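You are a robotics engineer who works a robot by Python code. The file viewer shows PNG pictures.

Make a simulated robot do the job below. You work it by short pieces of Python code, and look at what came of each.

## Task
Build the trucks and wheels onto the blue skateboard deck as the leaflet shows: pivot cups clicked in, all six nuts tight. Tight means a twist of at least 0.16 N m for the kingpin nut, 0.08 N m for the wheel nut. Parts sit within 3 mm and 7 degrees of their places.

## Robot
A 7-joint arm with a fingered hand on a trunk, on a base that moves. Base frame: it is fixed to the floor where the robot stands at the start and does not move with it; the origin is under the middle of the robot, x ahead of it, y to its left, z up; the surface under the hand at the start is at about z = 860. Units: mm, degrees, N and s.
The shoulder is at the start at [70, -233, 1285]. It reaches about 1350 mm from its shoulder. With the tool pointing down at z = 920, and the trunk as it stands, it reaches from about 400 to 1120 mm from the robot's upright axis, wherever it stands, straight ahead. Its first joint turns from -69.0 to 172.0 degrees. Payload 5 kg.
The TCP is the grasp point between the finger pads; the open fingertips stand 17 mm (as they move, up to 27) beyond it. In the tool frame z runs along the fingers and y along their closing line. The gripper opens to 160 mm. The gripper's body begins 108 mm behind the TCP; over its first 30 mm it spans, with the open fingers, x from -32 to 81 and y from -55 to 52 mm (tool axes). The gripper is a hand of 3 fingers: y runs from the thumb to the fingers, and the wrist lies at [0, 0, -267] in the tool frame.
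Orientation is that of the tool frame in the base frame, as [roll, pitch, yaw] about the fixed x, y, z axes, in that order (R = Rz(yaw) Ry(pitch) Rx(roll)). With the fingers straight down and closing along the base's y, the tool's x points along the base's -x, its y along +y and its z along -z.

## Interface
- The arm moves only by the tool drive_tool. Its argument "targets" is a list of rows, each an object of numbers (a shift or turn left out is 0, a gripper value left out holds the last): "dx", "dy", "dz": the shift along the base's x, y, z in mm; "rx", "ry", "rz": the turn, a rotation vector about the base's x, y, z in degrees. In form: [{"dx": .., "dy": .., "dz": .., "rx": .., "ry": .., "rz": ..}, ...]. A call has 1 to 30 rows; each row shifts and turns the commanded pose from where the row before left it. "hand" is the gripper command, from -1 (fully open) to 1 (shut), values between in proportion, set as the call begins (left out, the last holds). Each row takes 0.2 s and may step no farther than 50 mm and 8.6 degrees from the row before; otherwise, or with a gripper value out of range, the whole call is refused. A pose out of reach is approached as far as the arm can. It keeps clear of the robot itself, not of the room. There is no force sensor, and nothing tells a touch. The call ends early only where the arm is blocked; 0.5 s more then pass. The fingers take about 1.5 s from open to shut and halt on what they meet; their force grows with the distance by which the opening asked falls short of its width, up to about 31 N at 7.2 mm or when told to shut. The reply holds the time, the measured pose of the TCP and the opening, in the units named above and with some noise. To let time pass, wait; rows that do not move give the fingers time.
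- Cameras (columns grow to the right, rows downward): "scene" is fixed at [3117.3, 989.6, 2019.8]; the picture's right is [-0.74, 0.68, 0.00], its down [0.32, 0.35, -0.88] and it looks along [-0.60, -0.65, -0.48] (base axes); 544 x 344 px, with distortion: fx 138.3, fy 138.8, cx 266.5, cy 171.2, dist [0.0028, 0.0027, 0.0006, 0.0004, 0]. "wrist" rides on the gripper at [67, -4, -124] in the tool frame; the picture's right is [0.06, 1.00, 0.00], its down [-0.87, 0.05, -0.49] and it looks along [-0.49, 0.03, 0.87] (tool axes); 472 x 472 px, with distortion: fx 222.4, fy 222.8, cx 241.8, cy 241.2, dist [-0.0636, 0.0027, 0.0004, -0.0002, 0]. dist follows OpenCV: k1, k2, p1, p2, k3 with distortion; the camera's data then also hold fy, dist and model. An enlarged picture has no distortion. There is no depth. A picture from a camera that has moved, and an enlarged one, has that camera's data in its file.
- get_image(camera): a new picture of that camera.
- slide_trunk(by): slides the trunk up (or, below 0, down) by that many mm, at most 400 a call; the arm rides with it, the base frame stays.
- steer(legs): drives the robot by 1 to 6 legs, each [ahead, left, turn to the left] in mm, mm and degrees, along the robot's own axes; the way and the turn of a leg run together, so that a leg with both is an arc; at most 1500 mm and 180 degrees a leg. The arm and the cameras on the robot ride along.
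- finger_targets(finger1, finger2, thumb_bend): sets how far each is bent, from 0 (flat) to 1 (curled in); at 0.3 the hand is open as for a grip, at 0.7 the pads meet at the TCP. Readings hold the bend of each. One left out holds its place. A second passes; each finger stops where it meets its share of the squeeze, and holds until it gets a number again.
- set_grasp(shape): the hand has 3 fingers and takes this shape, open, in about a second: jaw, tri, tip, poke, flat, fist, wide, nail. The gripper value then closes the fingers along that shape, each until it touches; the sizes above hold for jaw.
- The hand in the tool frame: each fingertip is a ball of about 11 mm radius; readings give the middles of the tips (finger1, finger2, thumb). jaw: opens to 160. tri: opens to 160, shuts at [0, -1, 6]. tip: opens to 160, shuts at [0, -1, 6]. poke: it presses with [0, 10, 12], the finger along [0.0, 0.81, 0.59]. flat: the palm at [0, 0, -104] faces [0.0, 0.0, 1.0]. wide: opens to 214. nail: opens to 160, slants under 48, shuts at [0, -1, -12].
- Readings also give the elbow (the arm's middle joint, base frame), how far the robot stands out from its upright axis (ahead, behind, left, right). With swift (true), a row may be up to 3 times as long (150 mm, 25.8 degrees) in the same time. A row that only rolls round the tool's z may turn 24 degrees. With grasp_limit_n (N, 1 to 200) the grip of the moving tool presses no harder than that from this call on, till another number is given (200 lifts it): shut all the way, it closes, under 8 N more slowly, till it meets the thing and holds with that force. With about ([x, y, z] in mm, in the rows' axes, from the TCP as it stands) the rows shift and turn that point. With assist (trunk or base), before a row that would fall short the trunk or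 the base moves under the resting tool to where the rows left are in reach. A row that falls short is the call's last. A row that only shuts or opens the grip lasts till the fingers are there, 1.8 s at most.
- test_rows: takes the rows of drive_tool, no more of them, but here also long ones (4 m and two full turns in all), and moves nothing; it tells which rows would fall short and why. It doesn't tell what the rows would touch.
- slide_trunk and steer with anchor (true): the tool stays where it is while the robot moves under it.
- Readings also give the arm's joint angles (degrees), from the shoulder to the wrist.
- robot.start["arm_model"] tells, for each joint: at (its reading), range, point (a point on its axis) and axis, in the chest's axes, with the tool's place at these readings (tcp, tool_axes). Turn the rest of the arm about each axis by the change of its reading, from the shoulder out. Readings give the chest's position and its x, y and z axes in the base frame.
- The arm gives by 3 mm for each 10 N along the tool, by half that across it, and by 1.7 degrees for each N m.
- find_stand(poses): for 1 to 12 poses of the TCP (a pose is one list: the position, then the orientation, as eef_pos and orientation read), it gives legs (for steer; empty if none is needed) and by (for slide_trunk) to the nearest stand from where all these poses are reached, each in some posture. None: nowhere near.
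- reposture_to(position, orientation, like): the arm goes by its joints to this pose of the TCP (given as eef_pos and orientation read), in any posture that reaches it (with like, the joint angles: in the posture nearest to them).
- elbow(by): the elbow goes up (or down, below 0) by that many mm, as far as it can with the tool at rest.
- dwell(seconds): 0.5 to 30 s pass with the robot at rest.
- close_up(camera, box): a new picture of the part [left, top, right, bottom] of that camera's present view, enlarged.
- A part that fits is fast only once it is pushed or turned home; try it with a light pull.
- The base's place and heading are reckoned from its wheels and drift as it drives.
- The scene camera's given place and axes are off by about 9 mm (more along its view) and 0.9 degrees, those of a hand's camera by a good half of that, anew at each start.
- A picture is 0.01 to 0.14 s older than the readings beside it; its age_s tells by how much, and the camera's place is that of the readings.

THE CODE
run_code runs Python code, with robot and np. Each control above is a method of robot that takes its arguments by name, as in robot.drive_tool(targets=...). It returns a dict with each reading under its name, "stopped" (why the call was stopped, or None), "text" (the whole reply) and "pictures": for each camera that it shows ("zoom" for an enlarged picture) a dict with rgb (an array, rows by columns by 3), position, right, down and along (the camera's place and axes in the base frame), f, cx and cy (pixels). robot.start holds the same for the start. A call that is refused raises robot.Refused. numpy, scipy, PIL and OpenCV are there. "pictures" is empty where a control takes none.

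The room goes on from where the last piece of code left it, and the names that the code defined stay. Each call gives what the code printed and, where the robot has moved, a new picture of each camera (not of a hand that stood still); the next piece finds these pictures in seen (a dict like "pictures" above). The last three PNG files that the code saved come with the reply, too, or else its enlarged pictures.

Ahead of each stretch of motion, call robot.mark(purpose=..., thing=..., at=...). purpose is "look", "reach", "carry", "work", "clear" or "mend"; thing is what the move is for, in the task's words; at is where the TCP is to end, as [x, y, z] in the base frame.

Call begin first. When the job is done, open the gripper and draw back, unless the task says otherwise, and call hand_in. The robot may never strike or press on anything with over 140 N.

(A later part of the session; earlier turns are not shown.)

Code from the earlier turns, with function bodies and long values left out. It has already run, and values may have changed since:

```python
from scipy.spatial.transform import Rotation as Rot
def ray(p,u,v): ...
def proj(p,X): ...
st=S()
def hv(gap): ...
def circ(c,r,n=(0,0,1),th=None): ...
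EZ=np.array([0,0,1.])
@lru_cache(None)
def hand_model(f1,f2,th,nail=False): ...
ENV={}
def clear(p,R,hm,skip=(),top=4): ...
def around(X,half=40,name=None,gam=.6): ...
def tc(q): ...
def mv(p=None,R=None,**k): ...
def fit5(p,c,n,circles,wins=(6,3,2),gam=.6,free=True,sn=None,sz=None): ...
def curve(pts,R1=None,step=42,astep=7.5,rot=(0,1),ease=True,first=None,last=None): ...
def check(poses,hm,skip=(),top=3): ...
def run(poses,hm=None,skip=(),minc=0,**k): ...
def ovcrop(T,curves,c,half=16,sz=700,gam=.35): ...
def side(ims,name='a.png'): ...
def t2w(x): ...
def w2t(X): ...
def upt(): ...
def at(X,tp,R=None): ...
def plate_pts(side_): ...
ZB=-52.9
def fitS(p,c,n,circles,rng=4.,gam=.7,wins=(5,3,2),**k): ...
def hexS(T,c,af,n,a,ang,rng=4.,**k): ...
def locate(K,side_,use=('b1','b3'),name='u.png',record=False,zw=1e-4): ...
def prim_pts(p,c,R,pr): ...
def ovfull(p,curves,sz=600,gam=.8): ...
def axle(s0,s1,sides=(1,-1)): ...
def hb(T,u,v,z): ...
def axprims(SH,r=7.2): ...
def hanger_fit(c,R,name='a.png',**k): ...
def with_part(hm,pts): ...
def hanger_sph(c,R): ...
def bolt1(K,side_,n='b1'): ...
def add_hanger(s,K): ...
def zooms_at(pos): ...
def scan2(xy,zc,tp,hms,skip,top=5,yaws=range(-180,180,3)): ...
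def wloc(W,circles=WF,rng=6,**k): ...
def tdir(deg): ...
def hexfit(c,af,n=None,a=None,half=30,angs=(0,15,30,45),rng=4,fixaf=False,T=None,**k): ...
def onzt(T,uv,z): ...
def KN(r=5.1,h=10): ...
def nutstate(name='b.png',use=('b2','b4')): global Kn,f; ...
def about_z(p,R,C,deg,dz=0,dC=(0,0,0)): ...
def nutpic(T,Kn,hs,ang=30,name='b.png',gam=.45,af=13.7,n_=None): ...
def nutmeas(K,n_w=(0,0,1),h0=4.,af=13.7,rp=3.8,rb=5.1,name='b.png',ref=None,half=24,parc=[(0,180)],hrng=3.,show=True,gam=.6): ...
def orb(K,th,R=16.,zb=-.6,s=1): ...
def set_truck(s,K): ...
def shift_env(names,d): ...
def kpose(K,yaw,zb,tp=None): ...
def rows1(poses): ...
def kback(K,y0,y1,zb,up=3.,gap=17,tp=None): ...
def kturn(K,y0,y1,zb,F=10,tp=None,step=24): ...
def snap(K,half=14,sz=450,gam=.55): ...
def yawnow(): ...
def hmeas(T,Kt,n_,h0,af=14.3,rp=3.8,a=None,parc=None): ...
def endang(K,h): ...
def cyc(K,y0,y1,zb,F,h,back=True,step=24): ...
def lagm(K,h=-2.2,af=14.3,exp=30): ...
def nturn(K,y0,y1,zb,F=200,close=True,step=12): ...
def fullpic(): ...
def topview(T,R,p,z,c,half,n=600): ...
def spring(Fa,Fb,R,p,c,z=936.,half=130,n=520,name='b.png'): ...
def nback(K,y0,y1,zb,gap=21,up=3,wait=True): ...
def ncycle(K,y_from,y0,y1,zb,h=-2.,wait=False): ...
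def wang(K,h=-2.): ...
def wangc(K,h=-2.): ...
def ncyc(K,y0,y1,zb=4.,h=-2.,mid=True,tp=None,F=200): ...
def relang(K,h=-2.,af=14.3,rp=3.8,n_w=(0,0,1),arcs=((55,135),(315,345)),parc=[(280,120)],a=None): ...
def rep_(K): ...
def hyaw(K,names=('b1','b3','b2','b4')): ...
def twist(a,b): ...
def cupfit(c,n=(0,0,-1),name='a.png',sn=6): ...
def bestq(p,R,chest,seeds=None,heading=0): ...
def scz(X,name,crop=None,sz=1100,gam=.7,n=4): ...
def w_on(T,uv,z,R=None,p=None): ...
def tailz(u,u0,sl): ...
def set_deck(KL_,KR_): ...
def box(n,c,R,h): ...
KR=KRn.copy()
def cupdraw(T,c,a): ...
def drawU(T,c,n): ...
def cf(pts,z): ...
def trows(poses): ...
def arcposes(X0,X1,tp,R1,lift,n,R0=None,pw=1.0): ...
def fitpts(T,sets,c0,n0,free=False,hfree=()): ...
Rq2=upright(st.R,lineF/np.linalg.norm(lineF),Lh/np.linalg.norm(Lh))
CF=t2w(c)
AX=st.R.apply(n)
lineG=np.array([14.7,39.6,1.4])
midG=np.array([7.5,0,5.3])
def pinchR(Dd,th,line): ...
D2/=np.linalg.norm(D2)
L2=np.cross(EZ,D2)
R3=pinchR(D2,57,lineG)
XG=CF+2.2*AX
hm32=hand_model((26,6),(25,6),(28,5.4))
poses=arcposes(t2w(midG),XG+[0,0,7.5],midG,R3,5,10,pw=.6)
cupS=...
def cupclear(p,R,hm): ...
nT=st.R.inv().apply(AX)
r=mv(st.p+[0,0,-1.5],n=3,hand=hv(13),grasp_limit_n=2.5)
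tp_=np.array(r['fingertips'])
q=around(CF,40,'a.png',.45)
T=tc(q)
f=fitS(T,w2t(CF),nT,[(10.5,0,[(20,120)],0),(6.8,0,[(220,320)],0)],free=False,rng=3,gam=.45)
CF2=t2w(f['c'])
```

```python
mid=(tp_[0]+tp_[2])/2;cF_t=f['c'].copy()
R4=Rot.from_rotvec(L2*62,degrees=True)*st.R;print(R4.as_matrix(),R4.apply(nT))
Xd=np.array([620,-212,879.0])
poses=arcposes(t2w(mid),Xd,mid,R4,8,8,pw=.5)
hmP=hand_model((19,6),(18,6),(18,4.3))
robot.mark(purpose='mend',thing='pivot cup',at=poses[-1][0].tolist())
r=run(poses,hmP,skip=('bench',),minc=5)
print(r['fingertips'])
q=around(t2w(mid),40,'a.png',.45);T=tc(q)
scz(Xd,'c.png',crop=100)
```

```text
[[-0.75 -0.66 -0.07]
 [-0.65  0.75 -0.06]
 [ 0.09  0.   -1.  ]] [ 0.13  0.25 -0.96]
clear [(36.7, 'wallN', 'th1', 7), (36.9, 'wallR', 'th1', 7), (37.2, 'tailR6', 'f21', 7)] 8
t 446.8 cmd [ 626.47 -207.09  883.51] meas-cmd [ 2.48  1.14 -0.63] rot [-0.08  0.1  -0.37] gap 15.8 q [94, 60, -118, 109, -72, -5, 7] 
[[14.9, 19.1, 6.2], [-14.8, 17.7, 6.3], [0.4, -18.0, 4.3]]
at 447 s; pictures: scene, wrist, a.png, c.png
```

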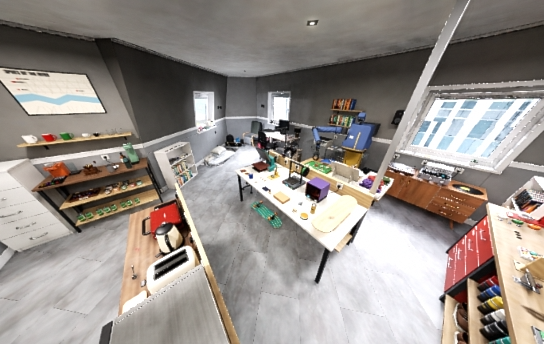

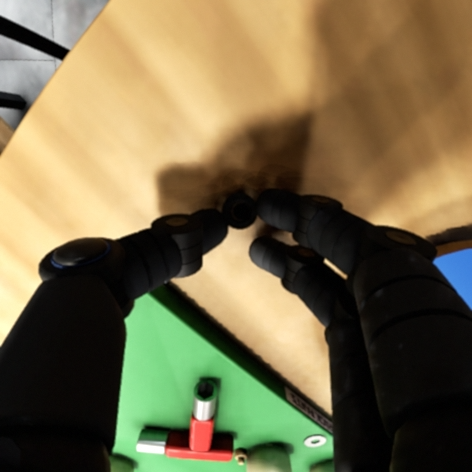

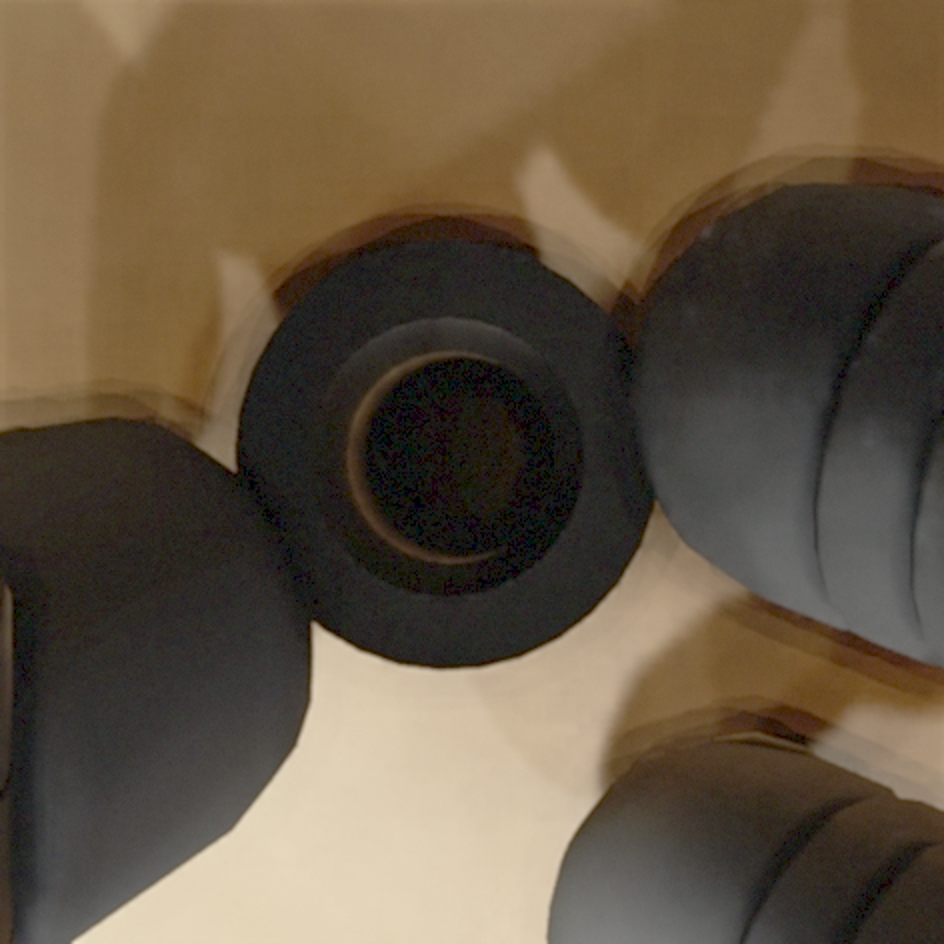

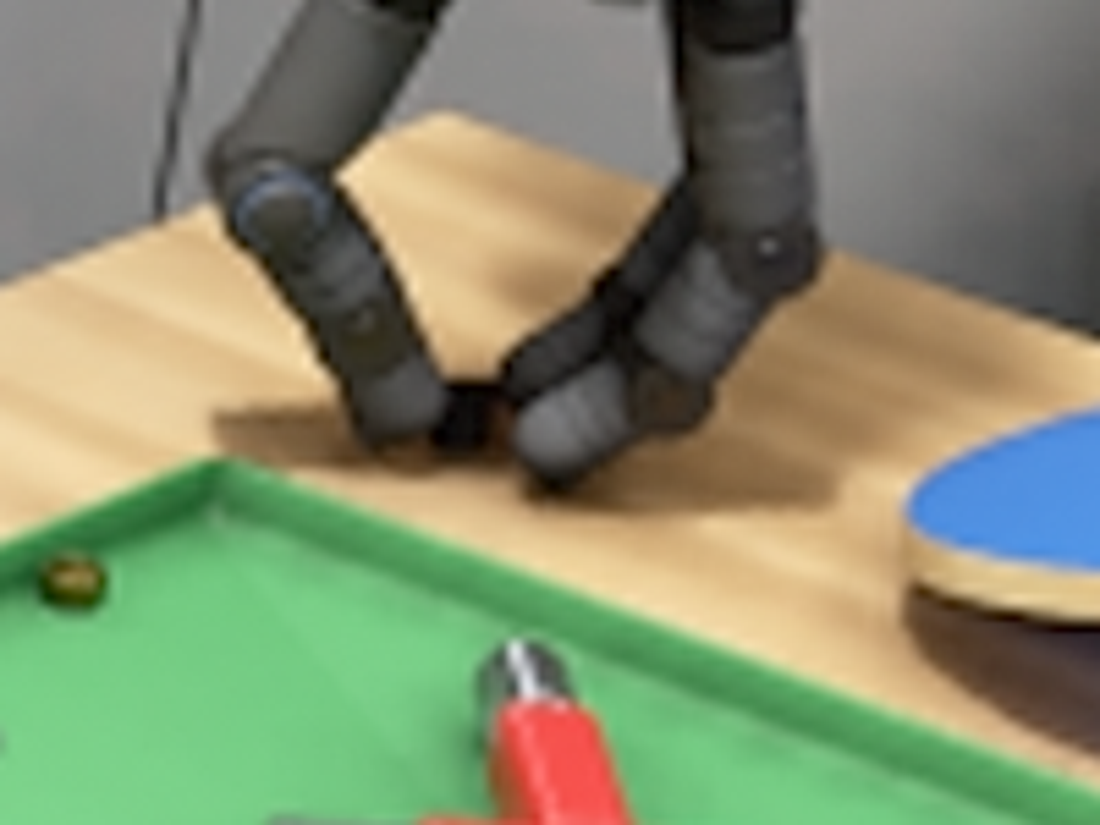

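```python
f=fitS(T,cF_t,nT,[(10.5,0,[(40,120),(185,225),(300,320)],0),(6.8,0,[(220,320)],0)],free=False,rng=2,gam=.45);print(f['c'],cF_t,f['res'])
cF_t=f['c'].copy()
print({k:ENV[k] for k in ('plateR','kingR','pivR','bossR')})
piv=KR+plate_pts('R')['piv'];print(piv)
chest=np.array(st.last['chest position'])
foot_t=cF_t+15.9*nT
hmP2=hand_model((19,6),(18,6),(18,4.3));hmP3=hand_model((23,6),(23,6),(23,4.3))
for th in (16,8):
    R0=Rot.from_rotvec(L2*th,degrees=True)*st.R
    res=[]
    for a in range(-180,180,10):
        R=Rot.from_euler('z',a,degrees=True)*R0;p=at(piv-[0,0,6],foot_t,R)
        c=min(clear(p,R,hmP2,top=1)[0],clear(p,R,hmP3,top=1)[0])
        if c[0]>-1: res.append((a,c,bestq(p,R,chest,seeds=[st.last['joint angles']])))
    print(th,R0.apply(nT),*res,sep='\n  ')
```

```text
[11.51 -0.61  4.75] [11.66 -0.29  3.69] 0.15427805285046223
{'plateR': ('box', array([590.3 ,  72.49, 938.  ]), array([[ 1.  ,  0.09,  0.  ],
       [-0.09,  1.  ,  0.  ],
       [ 0.  ,  0.  ,  1.  ]]), array([29., 39.,  8.])), 'kingR': ('cyl', array([592. ,  93.8]), 4.8, 940, 1001), 'pivR': ('cyl', array([588.2,  51.1]), 12.4, 940, 960), 'bossR': ('cyl', array([592. ,  93.8]), 13.5, 940, 952)}
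[588.41  52.76 954.8 ]
16
  [ 0.  0. -1.]
8
  [ 0.07  0.13 -0.99]
at 447 s; pictures: none, as the robot has not moved
```

```python
for th in (16,8):
    R0=Rot.from_rotvec(L2*th,degrees=True)*st.R
    print(th)
    for a in range(-180,180,20):
        R=Rot.from_euler('z',a,degrees=True)*R0;p=at(piv-[0,0,6],foot_t,R)
        print(a,clear(p,R,hmP2,top=2,skip=('pivR',)),clear(p,R,hmP2,top=1,skip=[k for k in ENV if k!='pivR']))
```

```text
16
-180 [(1.4, 'plateR', 'f22'), (5.1, 'deck', 'f22')] [(-3.7, 'pivR', 'f12')]
-160 [(1.0, 'plateR', 'f22'), (5.1, 'deck', 'f22')] [(-3.2, 'pivR', 'f12')]
-140 [(-2.0, 'plateR', 'f22'), (5.1, 'deck', 'f22')] [(-2.9, 'pivR', 'th2')]
-120 [(-4.4, 'plateR', 'f22'), (5.1, 'deck', 'f22')] [(-3.4, 'pivR', 'th2')]
-100 [(-4.4, 'plateR', 'f22'), (5.1, 'deck', 'f22')] [(-3.7, 'pivR', 'th2')]
-80 [(-4.4, 'plateR', 'f22'), (4.1, 'bossR', 'f12')] [(-3.8, 'pivR', 'th2')]
-60 [(-4.5, 'kingR', 'f11'), (-4.4, 'plateR', 'f22')] [(-3.6, 'pivR', 'th2')]
-40 [(-15.8, 'kingR', 'f11'), (-4.4, 'plateR', 'f22')] [(-3.4, 'pivR', 'th2')]
-20 [(-5.9, 'bossR', 'f22'), (-4.6, 'kingR', 'f22')] [(-2.9, 'pivR', 'th2')]
0 [(-13.9, 'kingR', 'f22'), (-10.4, 'bossR', 'f22')] [(-2.4, 'pivR', 'th2')]
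20 [(-10.4, 'bossR', 'f22'), (-4.4, 'plateR', 'f22')] [(-2.7, 'pivR', 'f12')]
40 [(-4.4, 'plateR', 'f22'), (-1.8, 'bossR', 'f22')] [(-3.2, 'pivR', 'f12')]
60 [(-4.4, 'plateR', 'f22'), (5.1, 'deck', 'f22')] [(-3.7, 'pivR', 'f12')]
80 [(-4.4, 'plateR', 'f22'), (0.9, 'kingR', 'th1')] [(-4.2, 'pivR', 'f12')]
100 [(-13.1, 'kingR', 'th1'), (-4.3, 'plateR', 'f22')] [(-4.4, 'pivR', 'f12')]
120 [(-8.1, 'kingR', 'th1'), (-4.4, 'plateR', 'f22')] [(-4.5, 'pivR', 'f12')]
140 [(-4.3, 'plateR', 'f22'), (5.1, 'deck', 'f22')] [(-4.4, 'pivR', 'f12')]
160 [(-1.1, 'plateR', 'f22'), (5.1, 'deck', 'f22')] [(-4.2, 'pivR', 'f12')]
8
-180 [(3.4, 'plateR', 'f22'), (9.0, 'deck', 'f22')] [(-3.7, 'pivR', 'f12')]
-160 [(3.0, 'plateR', 'f22'), (9.0, 'deck', 'f22')] [(-3.1, 'pivR', 'f12')]
-140 [(0.8, 'plateR', 'f22'), (9.0, 'deck', 'f22')] [(-2.9, 'pivR', 'th2')]
-120 [(-0.5, 'plateR', 'f22'), (9.0, 'deck', 'f22')] [(-3.4, 'pivR', 'th2')]
-100 [(-0.5, 'plateR', 'f22'), (7.3, 'bossR', 'f12')] [(-3.7, 'pivR', 'th2')]
-80 [(-0.5, 'plateR', 'f22'), (3.7, 'bossR', 'f12')] [(-3.8, 'pivR', 'th2')]
-60 [(-8.7, 'kingR', 'f11'), (-0.5, 'plateR', 'f22')] [(-3.8, 'pivR', 'th2')]
-40 [(-13.6, 'kingR', 'f11'), (-0.5, 'plateR', 'f22')] [(-3.6, 'pivR', 'th2')]
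-20 [(-7.6, 'kingR', 'f21'), (-2.9, 'bossR', 'f22')] [(-3.2, 'pivR', 'th2')]
0 [(-12.2, 'kingR', 'f22'), (-6.5, 'bossR', 'f22')] [(-2.7, 'pivR', 'th2')]
20 [(-6.4, 'bossR', 'f22'), (-1.7, 'kingR', 'f22')] [(-2.9, 'pivR', 'f12')]
40 [(-0.5, 'plateR', 'f22'), (-0.4, 'bossR', 'f22')] [(-3.4, 'pivR', 'f12')]
60 [(-0.5, 'plateR', 'f22'), (9.0, 'deck', 'f22')] [(-3.9, 'pivR', 'f12')]
80 [(-0.5, 'plateR', 'f22'), (5.0, 'bossR', 'th2')] [(-4.3, 'pivR', 'f12')]
100 [(-7.9, 'kingR', 'th1'), (-0.5, 'plateR', 'f22')] [(-4.5, 'pivR', 'f12')]
120 [(-12.8, 'kingR', 'th1'), (-0.5, 'plateR', 'f22')] [(-4.6, 'pivR', 'f12')]
140 [(-0.4, 'plateR', 'f22'), (1.0, 'kingR', 'th1')] [(-4.4, 'pivR', 'f12')]
160 [(1.6, 'plateR', 'f22'), (9.0, 'deck', 'f22')] [(-4.1, 'pivR', 'f12')]
at 447 s; pictures: none, as the robot has not moved
```

```python
print(KR[2]+ZB)
R5=Rot.from_euler('z',58,degrees=True)*Rot.from_rotvec(L2*11,degrees=True)*st.R
Ph=at(piv+[0,0,22],foot_t,R5)
hmC=with_part(hmP2,[np.r_[cF_t+8*nT,11]])
poses=curve([st.p+[0,4,25],st.p+[-8,70,85],Ph+[0,-45,18],Ph],R5,step=38,rot=(.05,.85),first=9,last=8)
print(len(poses),check(poses,hmC,skip=('bench',),top=4))
robot.mark(purpose='carry',thing='pivot cup',at=at(piv-[0,0,6],foot_t,R5).tolist())
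r=run(poses,hmC,skip=('bench',),minc=5)
print(r['fingertips'])
q=around(t2w(mid),40,'a.png',.45);T=tc(q)
f=fitS(T,cF_t,nT,[(10.5,0,[(40,120),(185,225),(300,320)],0),(6.8,0,[(220,320)],0)],free=False,rng=2,gam=.45);print(f['c'],cF_t,f['res'])
q=around(piv,70,'b.png',.6)
```

```text
944.1
12 [(13.7, 'pivR', 'part', 11), (15.2, 'kingR', 'th2', 11), (25.2, 'bossR', 'f22', 11), (26.1, 'plateR', 'f22', 11)]
clear [(13.7, 'pivR', 'part', 11), (15.2, 'kingR', 'th2', 11), (25.2, 'bossR', 'f22', 11)] 12
t 450.2 cmd [586.41  63.57 994.06] meas-cmd [ 0.67 -0.25  0.45] rot [ 0.02  0.01 -0.21] gap 15.8 q [110, 26, -127, 129, -73, -6, -1] 
[[14.9, 19.1, 6.2], [-14.8, 17.7, 6.3], [0.4, -18.0, 4.3]]
[11.35 -0.61  4.4 ] [11.51 -0.61  4.75] 0.10226196814504693
at 450 s; pictures: scene, wrist, a.png, b.png
```

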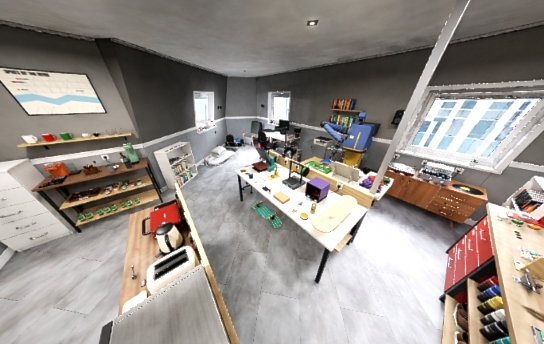

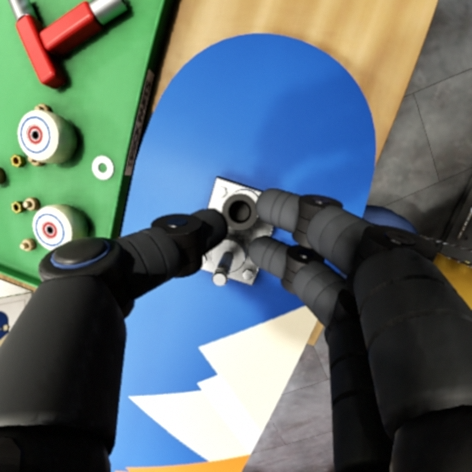

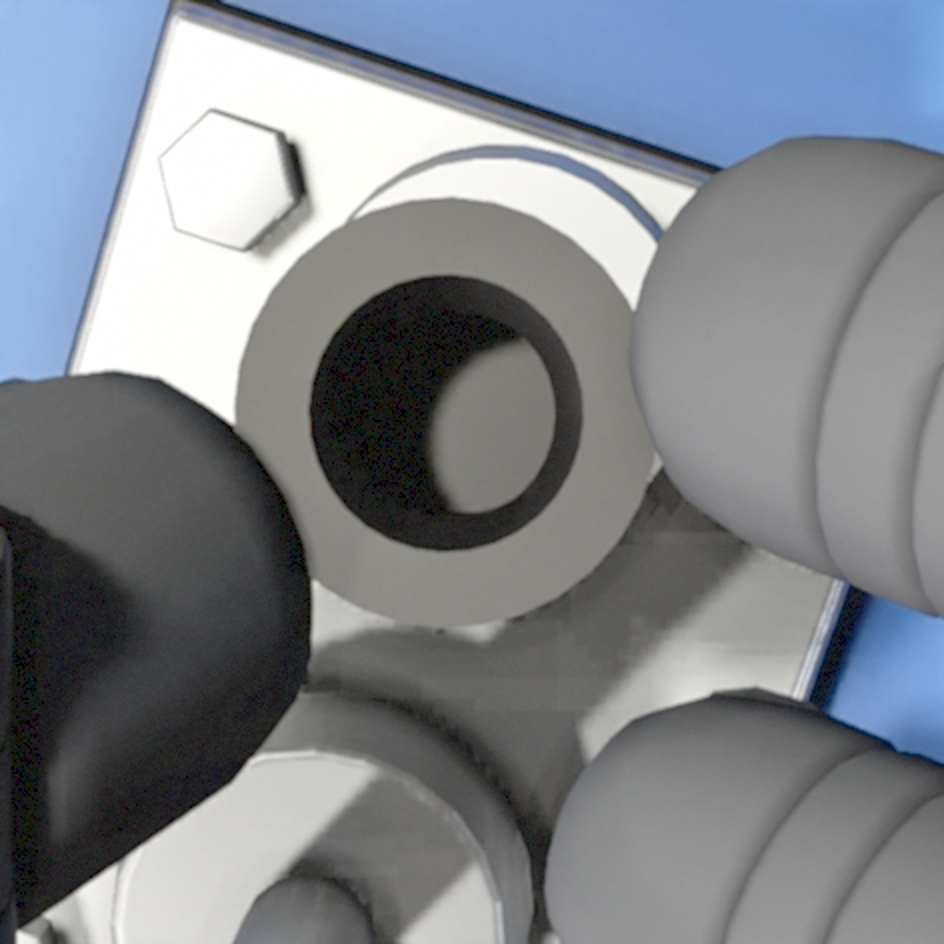

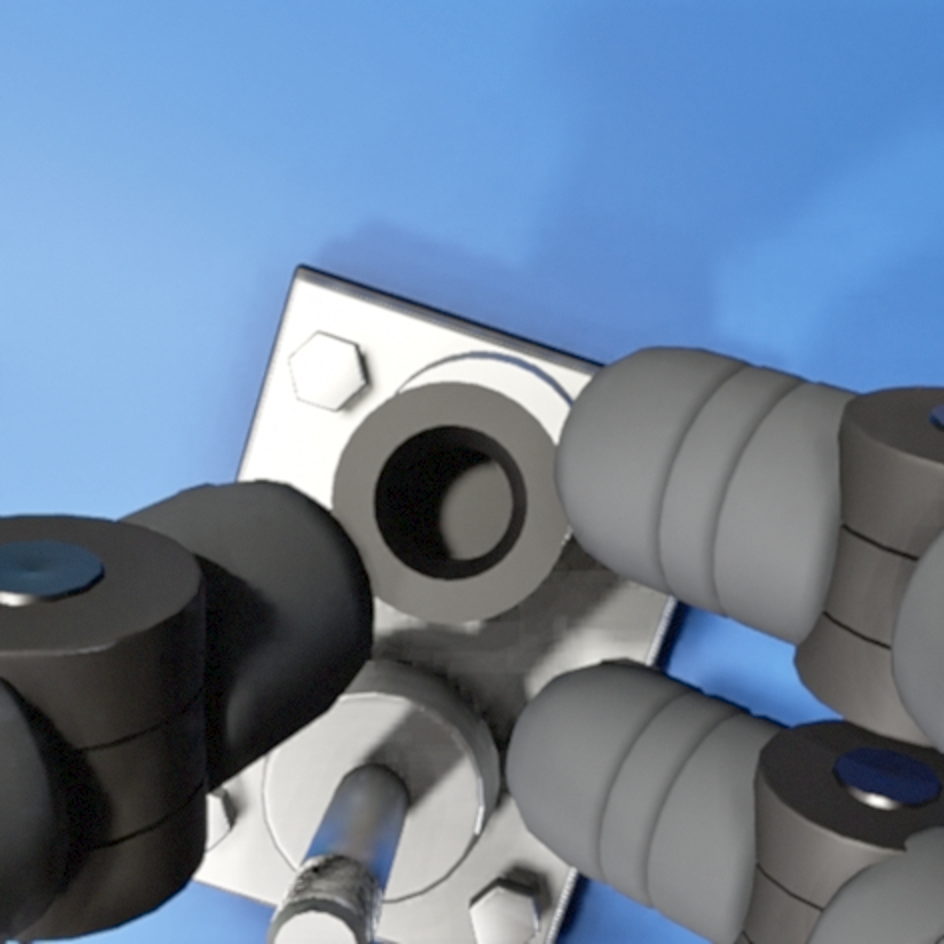

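```python
cF_t=(f['c']+cF_t)/2
K=locate(KR,'R',('b4','b1'),'a.png');pv=K+plate_pts('R')['piv'];print(pv)
q=around(piv,40,'b.png',.8);T=tc(q)
g=fit5(T,w2t(pv),upt(),[(12.5,0,[(225,315)],1)],free=False,wins=(5,3,2),sz=.02);print(t2w(g['c']),g['res'])
side([ovcrop(T,g['curves']+[proj(T,circ(w2t(pv),12.5,upt()))],g['c'],18,800,1.0)],'c.png')
foot_t=cF_t+15.9*nT;print(t2w(foot_t),st.R.apply(nT))
```

```text
b4 55 25.1 ; b1 36 26.8 ; kingpin top [591.42  93.08 999.37] [0.33, 0.33]
[587.83  52.04 957.17]
[590.39  54.69 957.17] 0.3075990355509233
[588.38  52.88 976.95] [-0.05  0.08 -1.  ]
at 450 s; pictures: a.png, b.png, c.png
```

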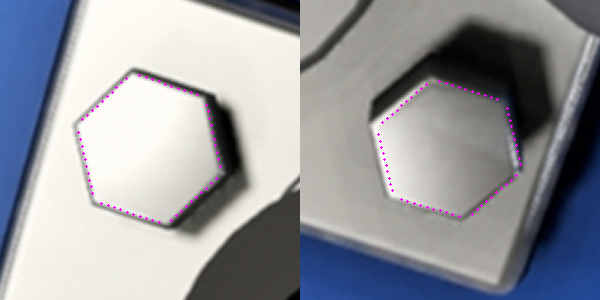

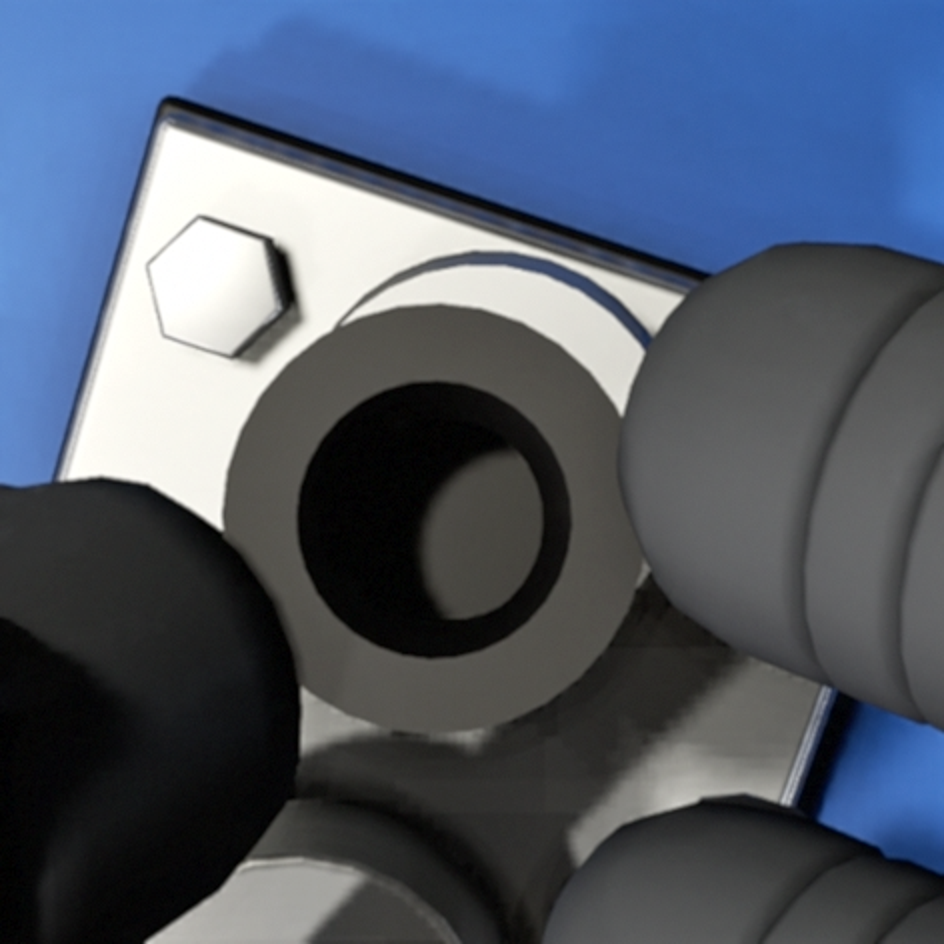

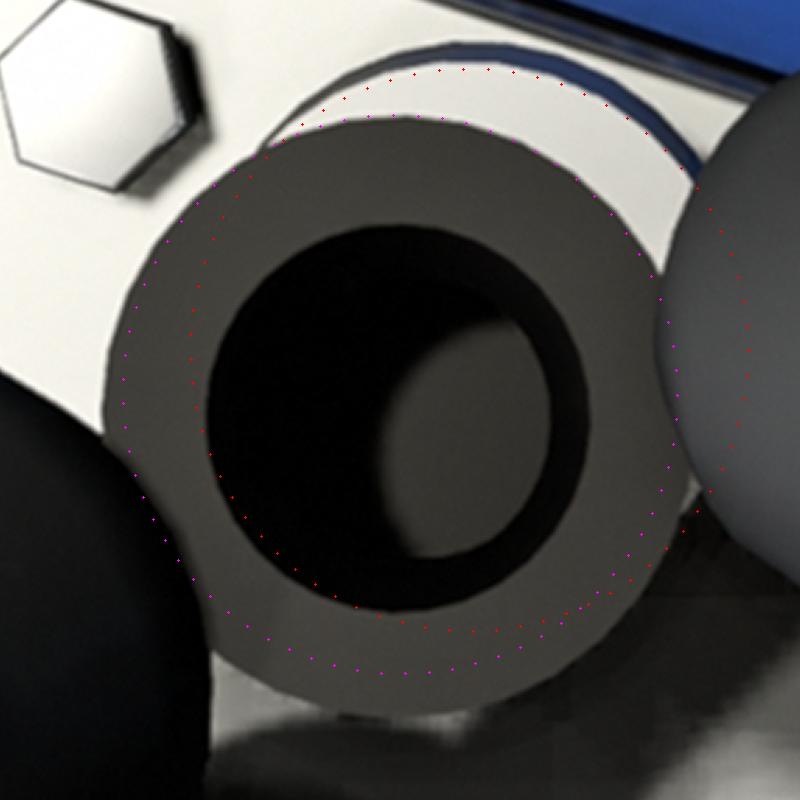

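```python
pv=np.array([588.0,51.9,956.5])
P1=at(pv+[0,0,3.5],foot_t)
r=run([(st.p+(P1-st.p)*[1,1,.55],st.R),(P1,st.R)])
K=locate(K,'R',('b4','b1'),'a.png');pv=K+plate_pts('R')['piv'];print(pv)
q=around(t2w(mid),40,'b.png',.6);T=tc(q)
f=fitS(T,cF_t,nT,[(10.5,0,[(40,120),(185,320)],0),(6.8,0,None,0)],free=False,rng=2,gam=.45);print(f['c'],cF_t,f['res'])
print(t2w(f['c']+15.9*nT))
side([ovcrop(T,f['curves']+[proj(T,circ(w2t(pv),12.5,upt()))],f['c'],20,800,1.0)],'c.png')
```

```text
t 451.1 cmd [586.03  62.59 977.11] meas-cmd [ 1.29 -0.12 -0.51] rot [ 0.    0.01 -0.29] gap 15.8 q [109, 26, -127, 128, -73, -8, -1] 
b4 28 23.2 REJECT; b1 35 26.0 ; kingpin top [591.83  93.44 999.37] [0.0]
[588.24  52.4  957.17]
[11.19 -0.61  4.94] [11.43 -0.61  4.58] 0.20916603015801077
[588.01  52.04 959.59]
at 451 s; pictures: scene, wrist, a.png, b.png, c.png
```

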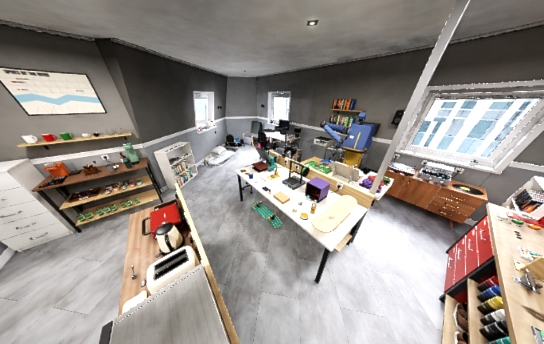

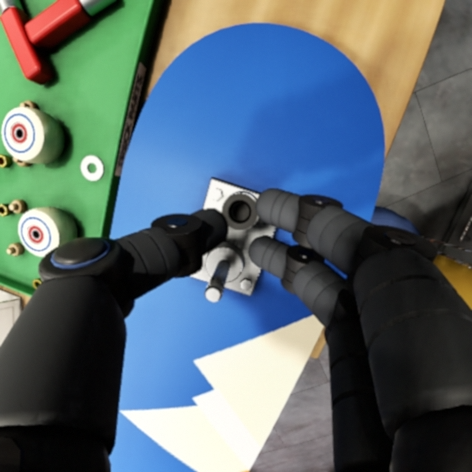

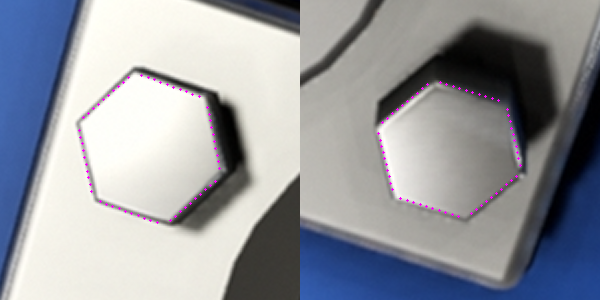

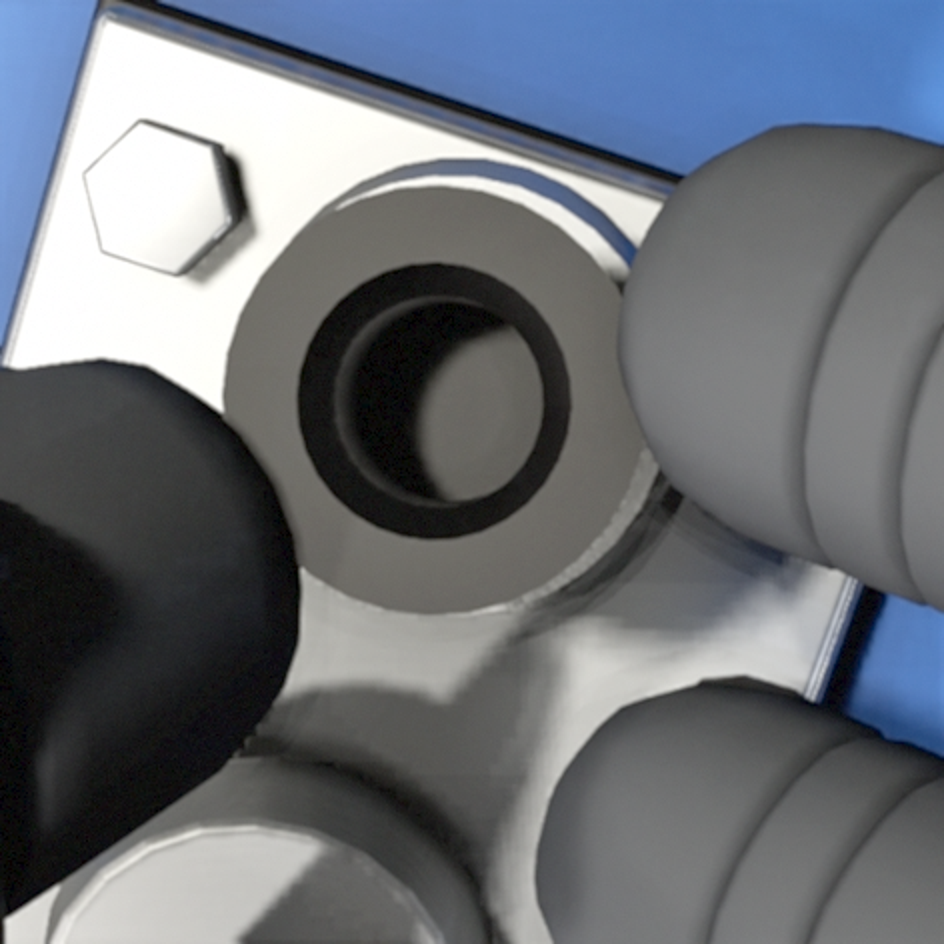

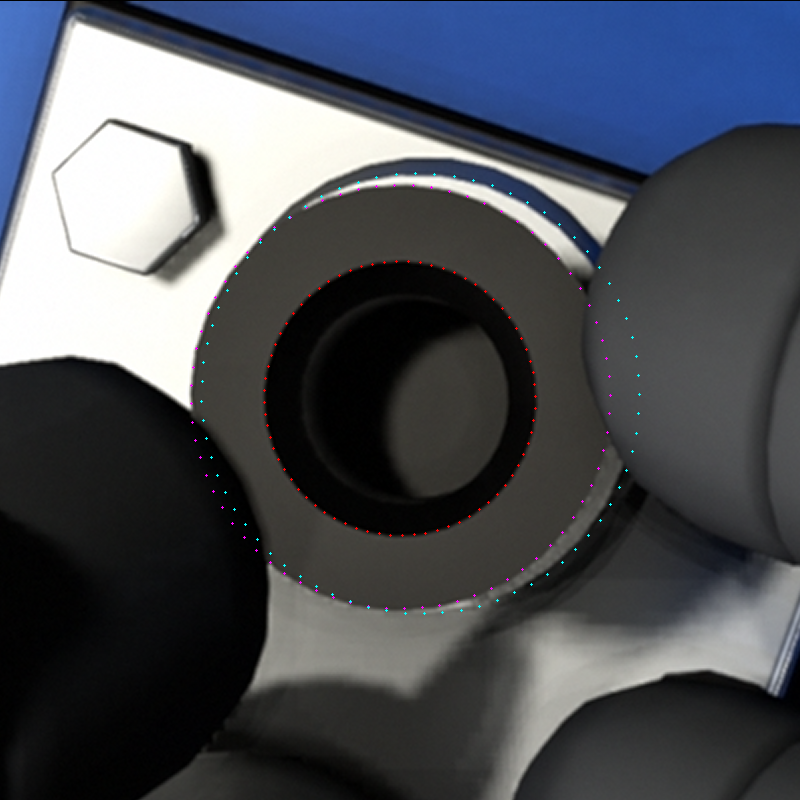

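```python
cF_t=f['c'].copy()
ring=[(334,400),(345,355),(375,318),(420,297),(470,303),(515,328),(538,370),(543,410),(530,455),(495,490),(450,504),(400,497),(362,470),(340,435)]
for depth in (11,13):
    o,dd=ray(T,*(np.mean([[334+543,297+504]],0)/2/2));cb=o+dd*((cF_t+depth*nT-o)@nT)/(dd@nT);n2=(cb-cF_t)/np.linalg.norm(cb-cF_t);print(depth,n2,nT,st.R.apply(n2),t2w(cF_t+15.9*n2))
n3=(n2*.7+nT*.3);n3/=np.linalg.norm(n3);foot_t=cF_t+15.9*n3
pv=np.array([588.2,52.35,956.8]);print(t2w(foot_t)-pv)
P1=at(pv+[0,0,1],foot_t);nw=st.R.apply(n3)
poses=[(P1,st.R),(P1+nw*3.5,st.R),(P1+nw*7.5,st.R)]
print(clear(*poses[-1],hmP2,skip=('pivR',)),t2w(np.array(st.last['fingertips']))+poses[-1][0]-st.p)
robot.mark(purpose='carry',thing='pivot cup',at=poses[-1][0].tolist())
r=run(poses);print(r['fingertips'])
q=around(t2w(mid),40,'b.png',.6);T=tc(q)
f=fitS(T,cF_t,nT,[(10.5,0,[(40,120),(185,320)],0),(6.8,0,None,0)],free=False,rng=2,gam=.45);print(f['c'],cF_t,f['res'],t2w(f['c']))
scz(pv,'c.png',crop=80)
```

```text
11 [-0.36  0.04  0.93] [-0.35  0.1   0.93] [ 0.01  0.1  -1.  ] [588.85  52.32 959.59]
13 [-0.36  0.04  0.93] [-0.35  0.1   0.93] [ 0.01  0.1  -1.  ] [588.91  52.34 959.6 ]
[ 0.44 -0.1   2.79]
[(-0.1, 'plateR', 'f22'), (9.0, 'bossR', 'f22'), (9.4, 'deck', 'f22'), (15.0, 'kingR', 'th2')] [[569.5   44.49 964.65]
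 [566.73  72.99 956.64]
 [603.78  64.85 965.02]]
t 451.9 cmd [585.55  63.39 967.86] meas-cmd [ 0.46  0.73 -0.33] rot [ 0.06  0.05 -0.27] gap 15.8 q [108, 25, -128, 128, -72, -9, -1] 
[[14.9, 19.1, 6.2], [-14.8, 17.7, 6.3], [0.4, -18.0, 4.3]]
[11.28 -0.65  4.71] [11.19 -0.61  4.94] 0.17505060754626262 [588.27  51.55 966.41]
at 452 s; pictures: scene, wrist, b.png, c.png
```

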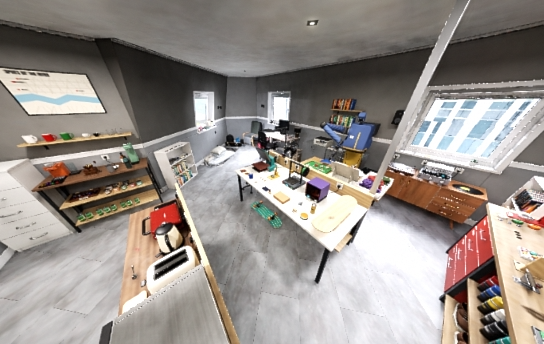

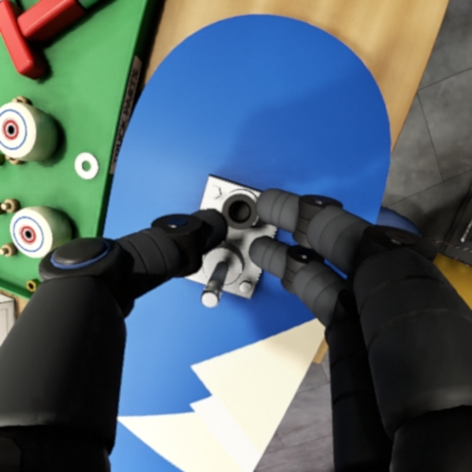

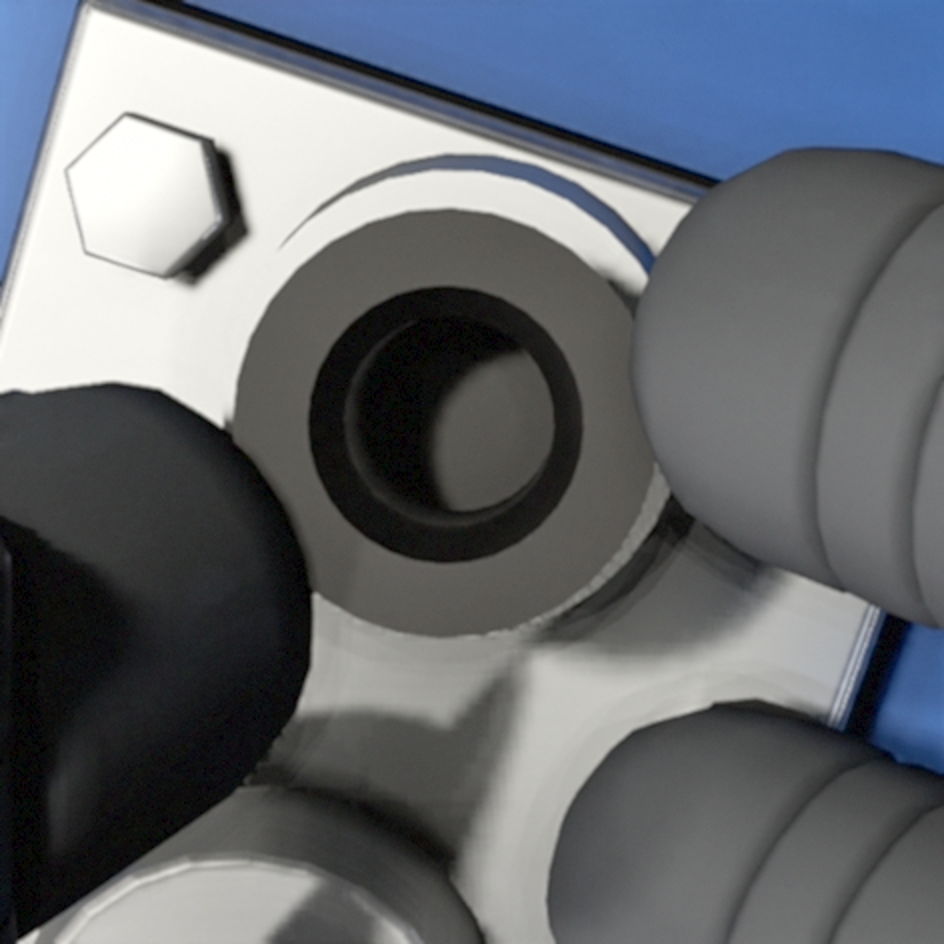

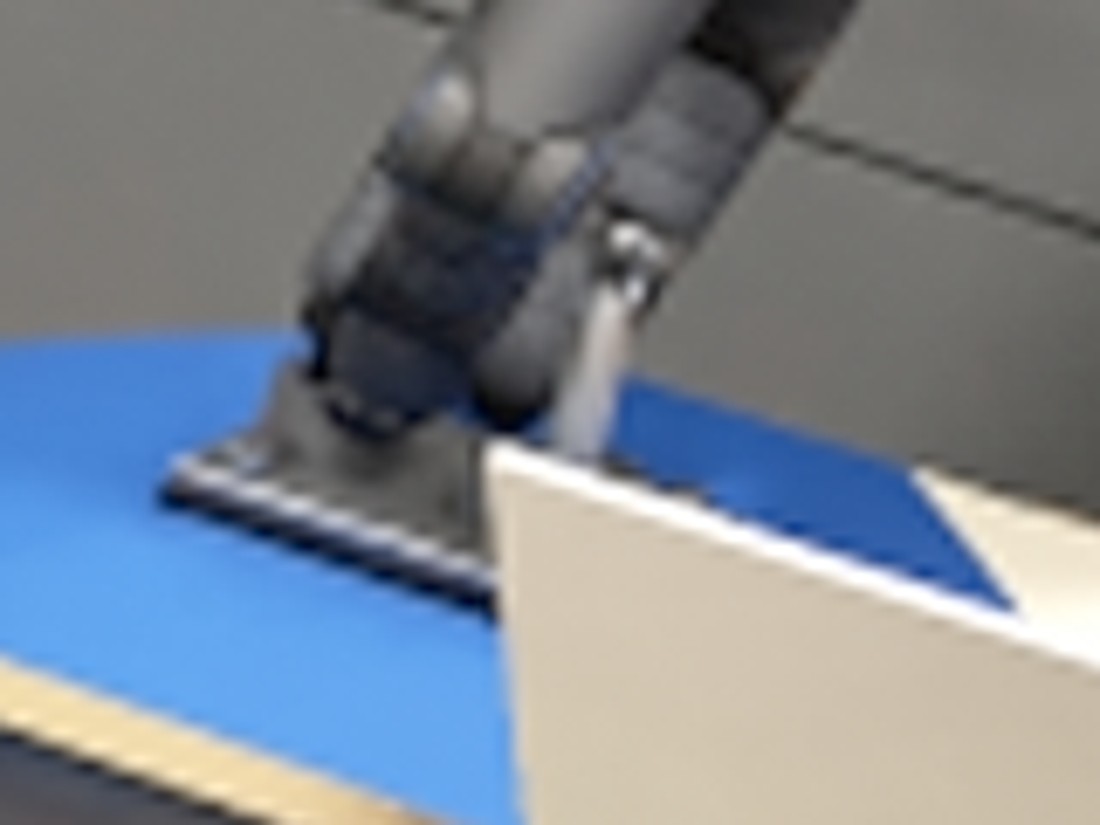

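```python
for p_,R_,r_ in st.log:
    if 66<r_['clock']<104: print(r_['clock'],p_.round(1),R_.as_euler('xyz',degrees=True).round(0),(np.array(r_['eef_pos'])-p_).round(1),r_['finger_gap'],np.round(r_['fingertips'],1).tolist(),r_['stopped'])
```

```text
66.3 [936.3 -52.4 887.6] [-180.    0.  -20.] [-0.8 -0.1 -0.5] 28.2 [[14.5, 24.5, 6.3], [-14.5, 23.8, 6.0], [-0.4, -25.4, 3.4]] None
66.6 [935.7 -53.2 886.4] [-180.    0.  -20.] [-0.2 -0.4 -0.4] 28.2 [[14.5, 24.5, 6.3], [-14.5, 23.8, 6.0], [-0.4, -25.4, 3.4]] None
67.7 [935.7 -53.2 886.4] [-180.    0.  -20.] [ 0.1  0.4 -0.2] 17.8 [[15.5, 13.8, 5.6], [-15.2, 19.6, 6.3], [-0.1, -21.6, 4.7]] None
69.2 [935.7 -53.2 946.4] [-180.    0.  -20.] [ 0.4 -0.3 -0.6] 13.6 [[14.4, 12.5, 4.7], [-15.4, 19.2, 7.4], [0.1, -17.7, 3.9]] None
73.3 [ 631.2  462.6 1026.1] [178.   1. -95.] [0.1 0.3 0.3] 13.2 [[14.4, 12.2, 4.5], [-14.5, 19.3, 6.2], [0.1, -17.7, 3.9]] None
74.2 [ 630.9  462.8 1016.5] [179.  -2. -95.] [-0.3  1.3 -1.1] 13.2 [[14.4, 12.2, 4.5], [-14.5, 19.3, 6.2], [0.1, -17.7, 3.9]] None
76.4 [630.9 461.9 971.5] [179.  -2. -95.] [-0.2 -0.2  0.6] 13.3 [[14.4, 12.2, 4.5], [-14.0, 18.1, 5.8], [0.1, -17.7, 3.9]] None
76.7 [630.9 461.9 970. ] [179.  -2. -95.] [-0.  -0.4  2. ] 13.3 [[14.4, 12.2, 4.5], [-14.0, 18.1, 5.8], [0.1, -17.7, 3.9]] None
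77.8 [630.9 461.9 970. ] [179.  -2. -95.] [-1.4  0.  -1.4] 35.5 [[15.0, 28.7, 6.1], [-15.5, 29.0, 6.5], [-0.3, -27.6, 4.4]] None
79.0 [ 630.9  461.9 1028. ] [179.  -2. -95.] [-0.3 -0.7 -1.1] 34.4 [[15.1, 27.8, 7.1], [-15.5, 29.0, 6.5], [0.3, -28.9, 3.7]] None
84.6 [932.2  62.  976.5] [180.   0.  85.] [-0.5 -1.2 -0.9] 34.4 [[15.1, 27.8, 7.1], [-15.5, 29.0, 6.5], [0.3, -28.9, 3.7]] None
85.7 [933.5  64.  921.5] [180.   0.  85.] [ 0.  -0.9 -0.7] 34.4 [[15.1, 27.8, 7.1], [-15.5, 29.0, 6.5], [0.3, -28.9, 3.7]] None
87.0 [933.5  64.  921.5] [180.   0.  85.] [-0.1 -0.5 -1. ] 12.0 [[15.5, 15.7, 7.3], [-14.5, 17.3, 5.4], [-0.1, -18.2, 4.9]] None
88.5 [933.5  64.  961.5] [180.   0.  85.] [-0.5 -0.1  0.2] 12.5 [[14.7, 16.6, 6.1], [-14.5, 15.2, 5.5], [0.0, -17.3, 3.6]] None
92.6 [ 651.7  494.7 1041.2] [180.   0. 175.] [-0.8  1.  -0.6] 12.4 [[14.7, 16.6, 6.1], [-14.5, 15.2, 5.5], [0.0, -17.3, 3.6]] None
94.8 [651.7 494.3 999.2] [180.   0. 175.] [-0.8  1.6 -0.3] 12.4 [[14.7, 16.6, 6.1], [-14.5, 15.2, 5.5], [0.0, -17.3, 3.6]] None
95.8 [651.7 494.3 992.2] [180.   0. 175.] [0.3 1.7 4.9] 12.7 [[14.7, 16.6, 6.1], [-14.5, 15.2, 5.5], [0.0, -17.3, 3.6]] None
96.2 [651.7 494.3 996.2] [180.   0. 175.] [-0.4  0.4  0.7] 12.6 [[14.7, 16.6, 6.1], [-14.5, 15.2, 5.5], [0.0, -17.3, 3.6]] None
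97.4 [651.7 494.3 996.2] [180.   0. 175.] [-0.2  0.4  0.2] 33.9 [[15.2, 28.2, 7.0], [-14.9, 27.9, 6.3], [-0.2, -28.1, 5.1]] None
98.4 [ 651.7  494.3 1046.2] [180.   0. 175.] [ 0.9  0.2 -0.3] 33.9 [[15.2, 28.2, 7.0], [-14.9, 27.9, 6.3], [-0.2, -28.1, 5.1]] None
102.7 [ 916.6 -104.3  917.5] [180.   0. 173.] [ 0.3  0.1 -1.4] 22.5 [[14.9, 21.9, 6.8], [-15.8, 22.3, 6.0], [-0.2, -23.8, 5.0]] None
103.7 [ 915.8 -103.9  887.3] [180.   0. 173.] [-0.9 -1.9 -2.3] 22.5 [[14.9, 21.9, 6.8], [-15.8, 22.3, 6.0], [-0.2, -23.8, 5.0]] None
at 452 s; pictures: none, as the robot has not moved
```

```python
for p_,R_,r_ in st.log:
    if 10<r_['clock']<50: print(r_['clock'],p_.round(1),R_.as_euler('xyz',degrees=True).round(0),(np.array(r_['eef_pos'])-p_).round(1),r_['finger_gap'],np.round(r_['fingertips'],1).tolist(),r_['stopped'])
```

```text
14.6 [ 845.  170. 1010.] [-180.    0.  -95.] [ 0.7 -0.   1.2] 35.0 [[14.5, 29.3, -11.8], [-15.6, 29.1, -12.3], [0.5, -30.6, -13.1]] None
21.4 [866.  206.1 919.4] [-180.    0. -113.] [-0.8  0.6  1.2] 41.6 [[14.6, 26.2, 5.4], [-14.7, -22.6, -27.2], [-0.3, -28.5, 5.2]] None
25.6 [868.8 204.8 899.7] [ 176.    0. -113.] [ 1.  -1.4 -1.3] 34.8 [[14.7, 26.4, 5.9], [-15.7, -25.0, -52.9], [0.6, -19.7, -5.0]] None
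26.6 [869.1 204.8 885.7] [ 176.    0. -113.] [ 1.6 -1.5 -1.5] 34.1 [[14.7, 26.4, 5.9], [-15.7, -25.0, -52.9], [0.6, -19.7, -5.0]] None
28.6 [870.3 202.8 909. ] [ 176.    0. -113.] [-0.7 -1.4 -0.9] 23.5 [[14.5, 23.3, 7.9], [-15.7, -25.0, -52.9], [-0.1, -9.2, -5.8]] None
31.8 [ 638.2  512.6 1014. ] [ 173.    1. -113.] [-0.9  0.6 -0.7] 22.3 [[15.9, 21.5, 6.9], [-15.7, -25.0, -52.9], [0.2, -8.7, -5.7]] None
32.7 [640.1 509.  976.6] [ 166.    2. -113.] [-1.3 -0.1  0.9] 22.3 [[15.9, 21.5, 6.9], [-15.7, -25.0, -52.9], [0.2, -8.7, -5.7]] None
34.0 [639.8 511.1 966.4] [ 169.    3. -113.] [ 0.6 -0.  -0.2] 22.3 [[15.9, 21.5, 6.9], [-15.7, -25.0, -52.9], [-0.6, -9.7, -6.9]] None
36.8 [665.9 506.4 960.1] [ 169.    3. -113.] [0.6 0.  8. ] 40.9 [[15.9, 30.6, 6.0], [-15.7, -25.0, -52.9], [0.1, -21.9, -3.1]] None
38.1 [ 668.  488. 1035.] [-180.    0. -110.] [-0.1 -0.7  0. ] 40.8 [[15.9, 30.6, 6.0], [-15.7, -25.0, -52.9], [0.1, -21.9, -3.1]] None
43.7 [ 878. -212.  935.] [-180.    0. -115.] [ 0.6  0.6 -0.2] 36.9 [[14.7, 29.2, -12.7], [-14.5, 28.7, -12.0], [0.5, -31.1, -12.6]] None
44.9 [ 876.6 -214.7  886. ] [-180.    0. -116.] [-0.5 -0.6 -0.7] 36.9 [[14.7, 29.2, -12.7], [-14.5, 28.7, -12.0], [0.5, -31.1, -12.6]] None
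45.7 [ 879.  -215.3  867.5] [-180.    0. -114.] [ 0.2  1.5 -0.9] 36.8 [[14.7, 29.2, -12.7], [-14.5, 28.7, -12.0], [0.0, -29.7, -13.8]] None
46.1 [ 878.7 -216.   866. ] [-180.    0. -114.] [0.9 1.9 0.1] 36.6 [[14.7, 29.2, -12.7], [-14.5, 28.7, -12.0], [0.1, -30.0, -14.1]] None
47.9 [ 878.7 -216.   866. ] [-180.    0. -114.] [-0.2  0.6 -1.1] 13.1 [[14.5, 16.2, -12.3], [-15.4, 15.3, -11.6], [-0.7, -22.3, -13.7]] None
49.3 [ 878.7 -216.   898. ] [-180.    0. -114.] [-1.  -1.4 -0.4] 11.6 [[15.3, 14.5, -10.5], [-14.1, 14.6, -11.2], [0.3, -21.3, -13.0]] None
at 452 s; pictures: none, as the robot has not moved
```

```python
robot.mark(purpose='work',thing='pivot cup',at=[560,50,973])
r=mv(st.p+[0,0,.3],n=3,hand=hv(34),grasp_limit_n=200)
print(r['fingertips'])
q=around(pv+[0,0,6],40,'a.png',.6);T=tc(q)
f=fitS(T,w2t(pv+[0,0,7]),upt(),[(10.5,0,None,0),(6.8,0,None,0)],free=False,rng=3,gam=.6);print(t2w(f['c']),f['res'])
g=fit5(T,w2t(pv),upt(),[(12.5,0,[(215,315)],-1)],free=False,wins=(4,2),sz=.02);print(t2w(g['c']),g['res'])
side([ovcrop(T,f['curves']+g['curves'],f['c'],20,800,.8)],'b.png')
```

```text
t 453.5 cmd [585.55  63.39 968.16] meas-cmd [ 0.15 -0.93  0.04] rot [-0.   0.  -0.2] gap 35.2 q [108, 25, -128, 128, -72, -9, -1] 
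[[14.9, 26.6, 6.2], [-15.0, 27.2, 5.6], [0.0, -29.5, 4.2]]
[588.25  52.7  960.23] 0.2213485148856633
[588.19  52.19 956.8 ] 0.12776733852712446
at 454 s; pictures: scene, wrist, a.png, b.png
```

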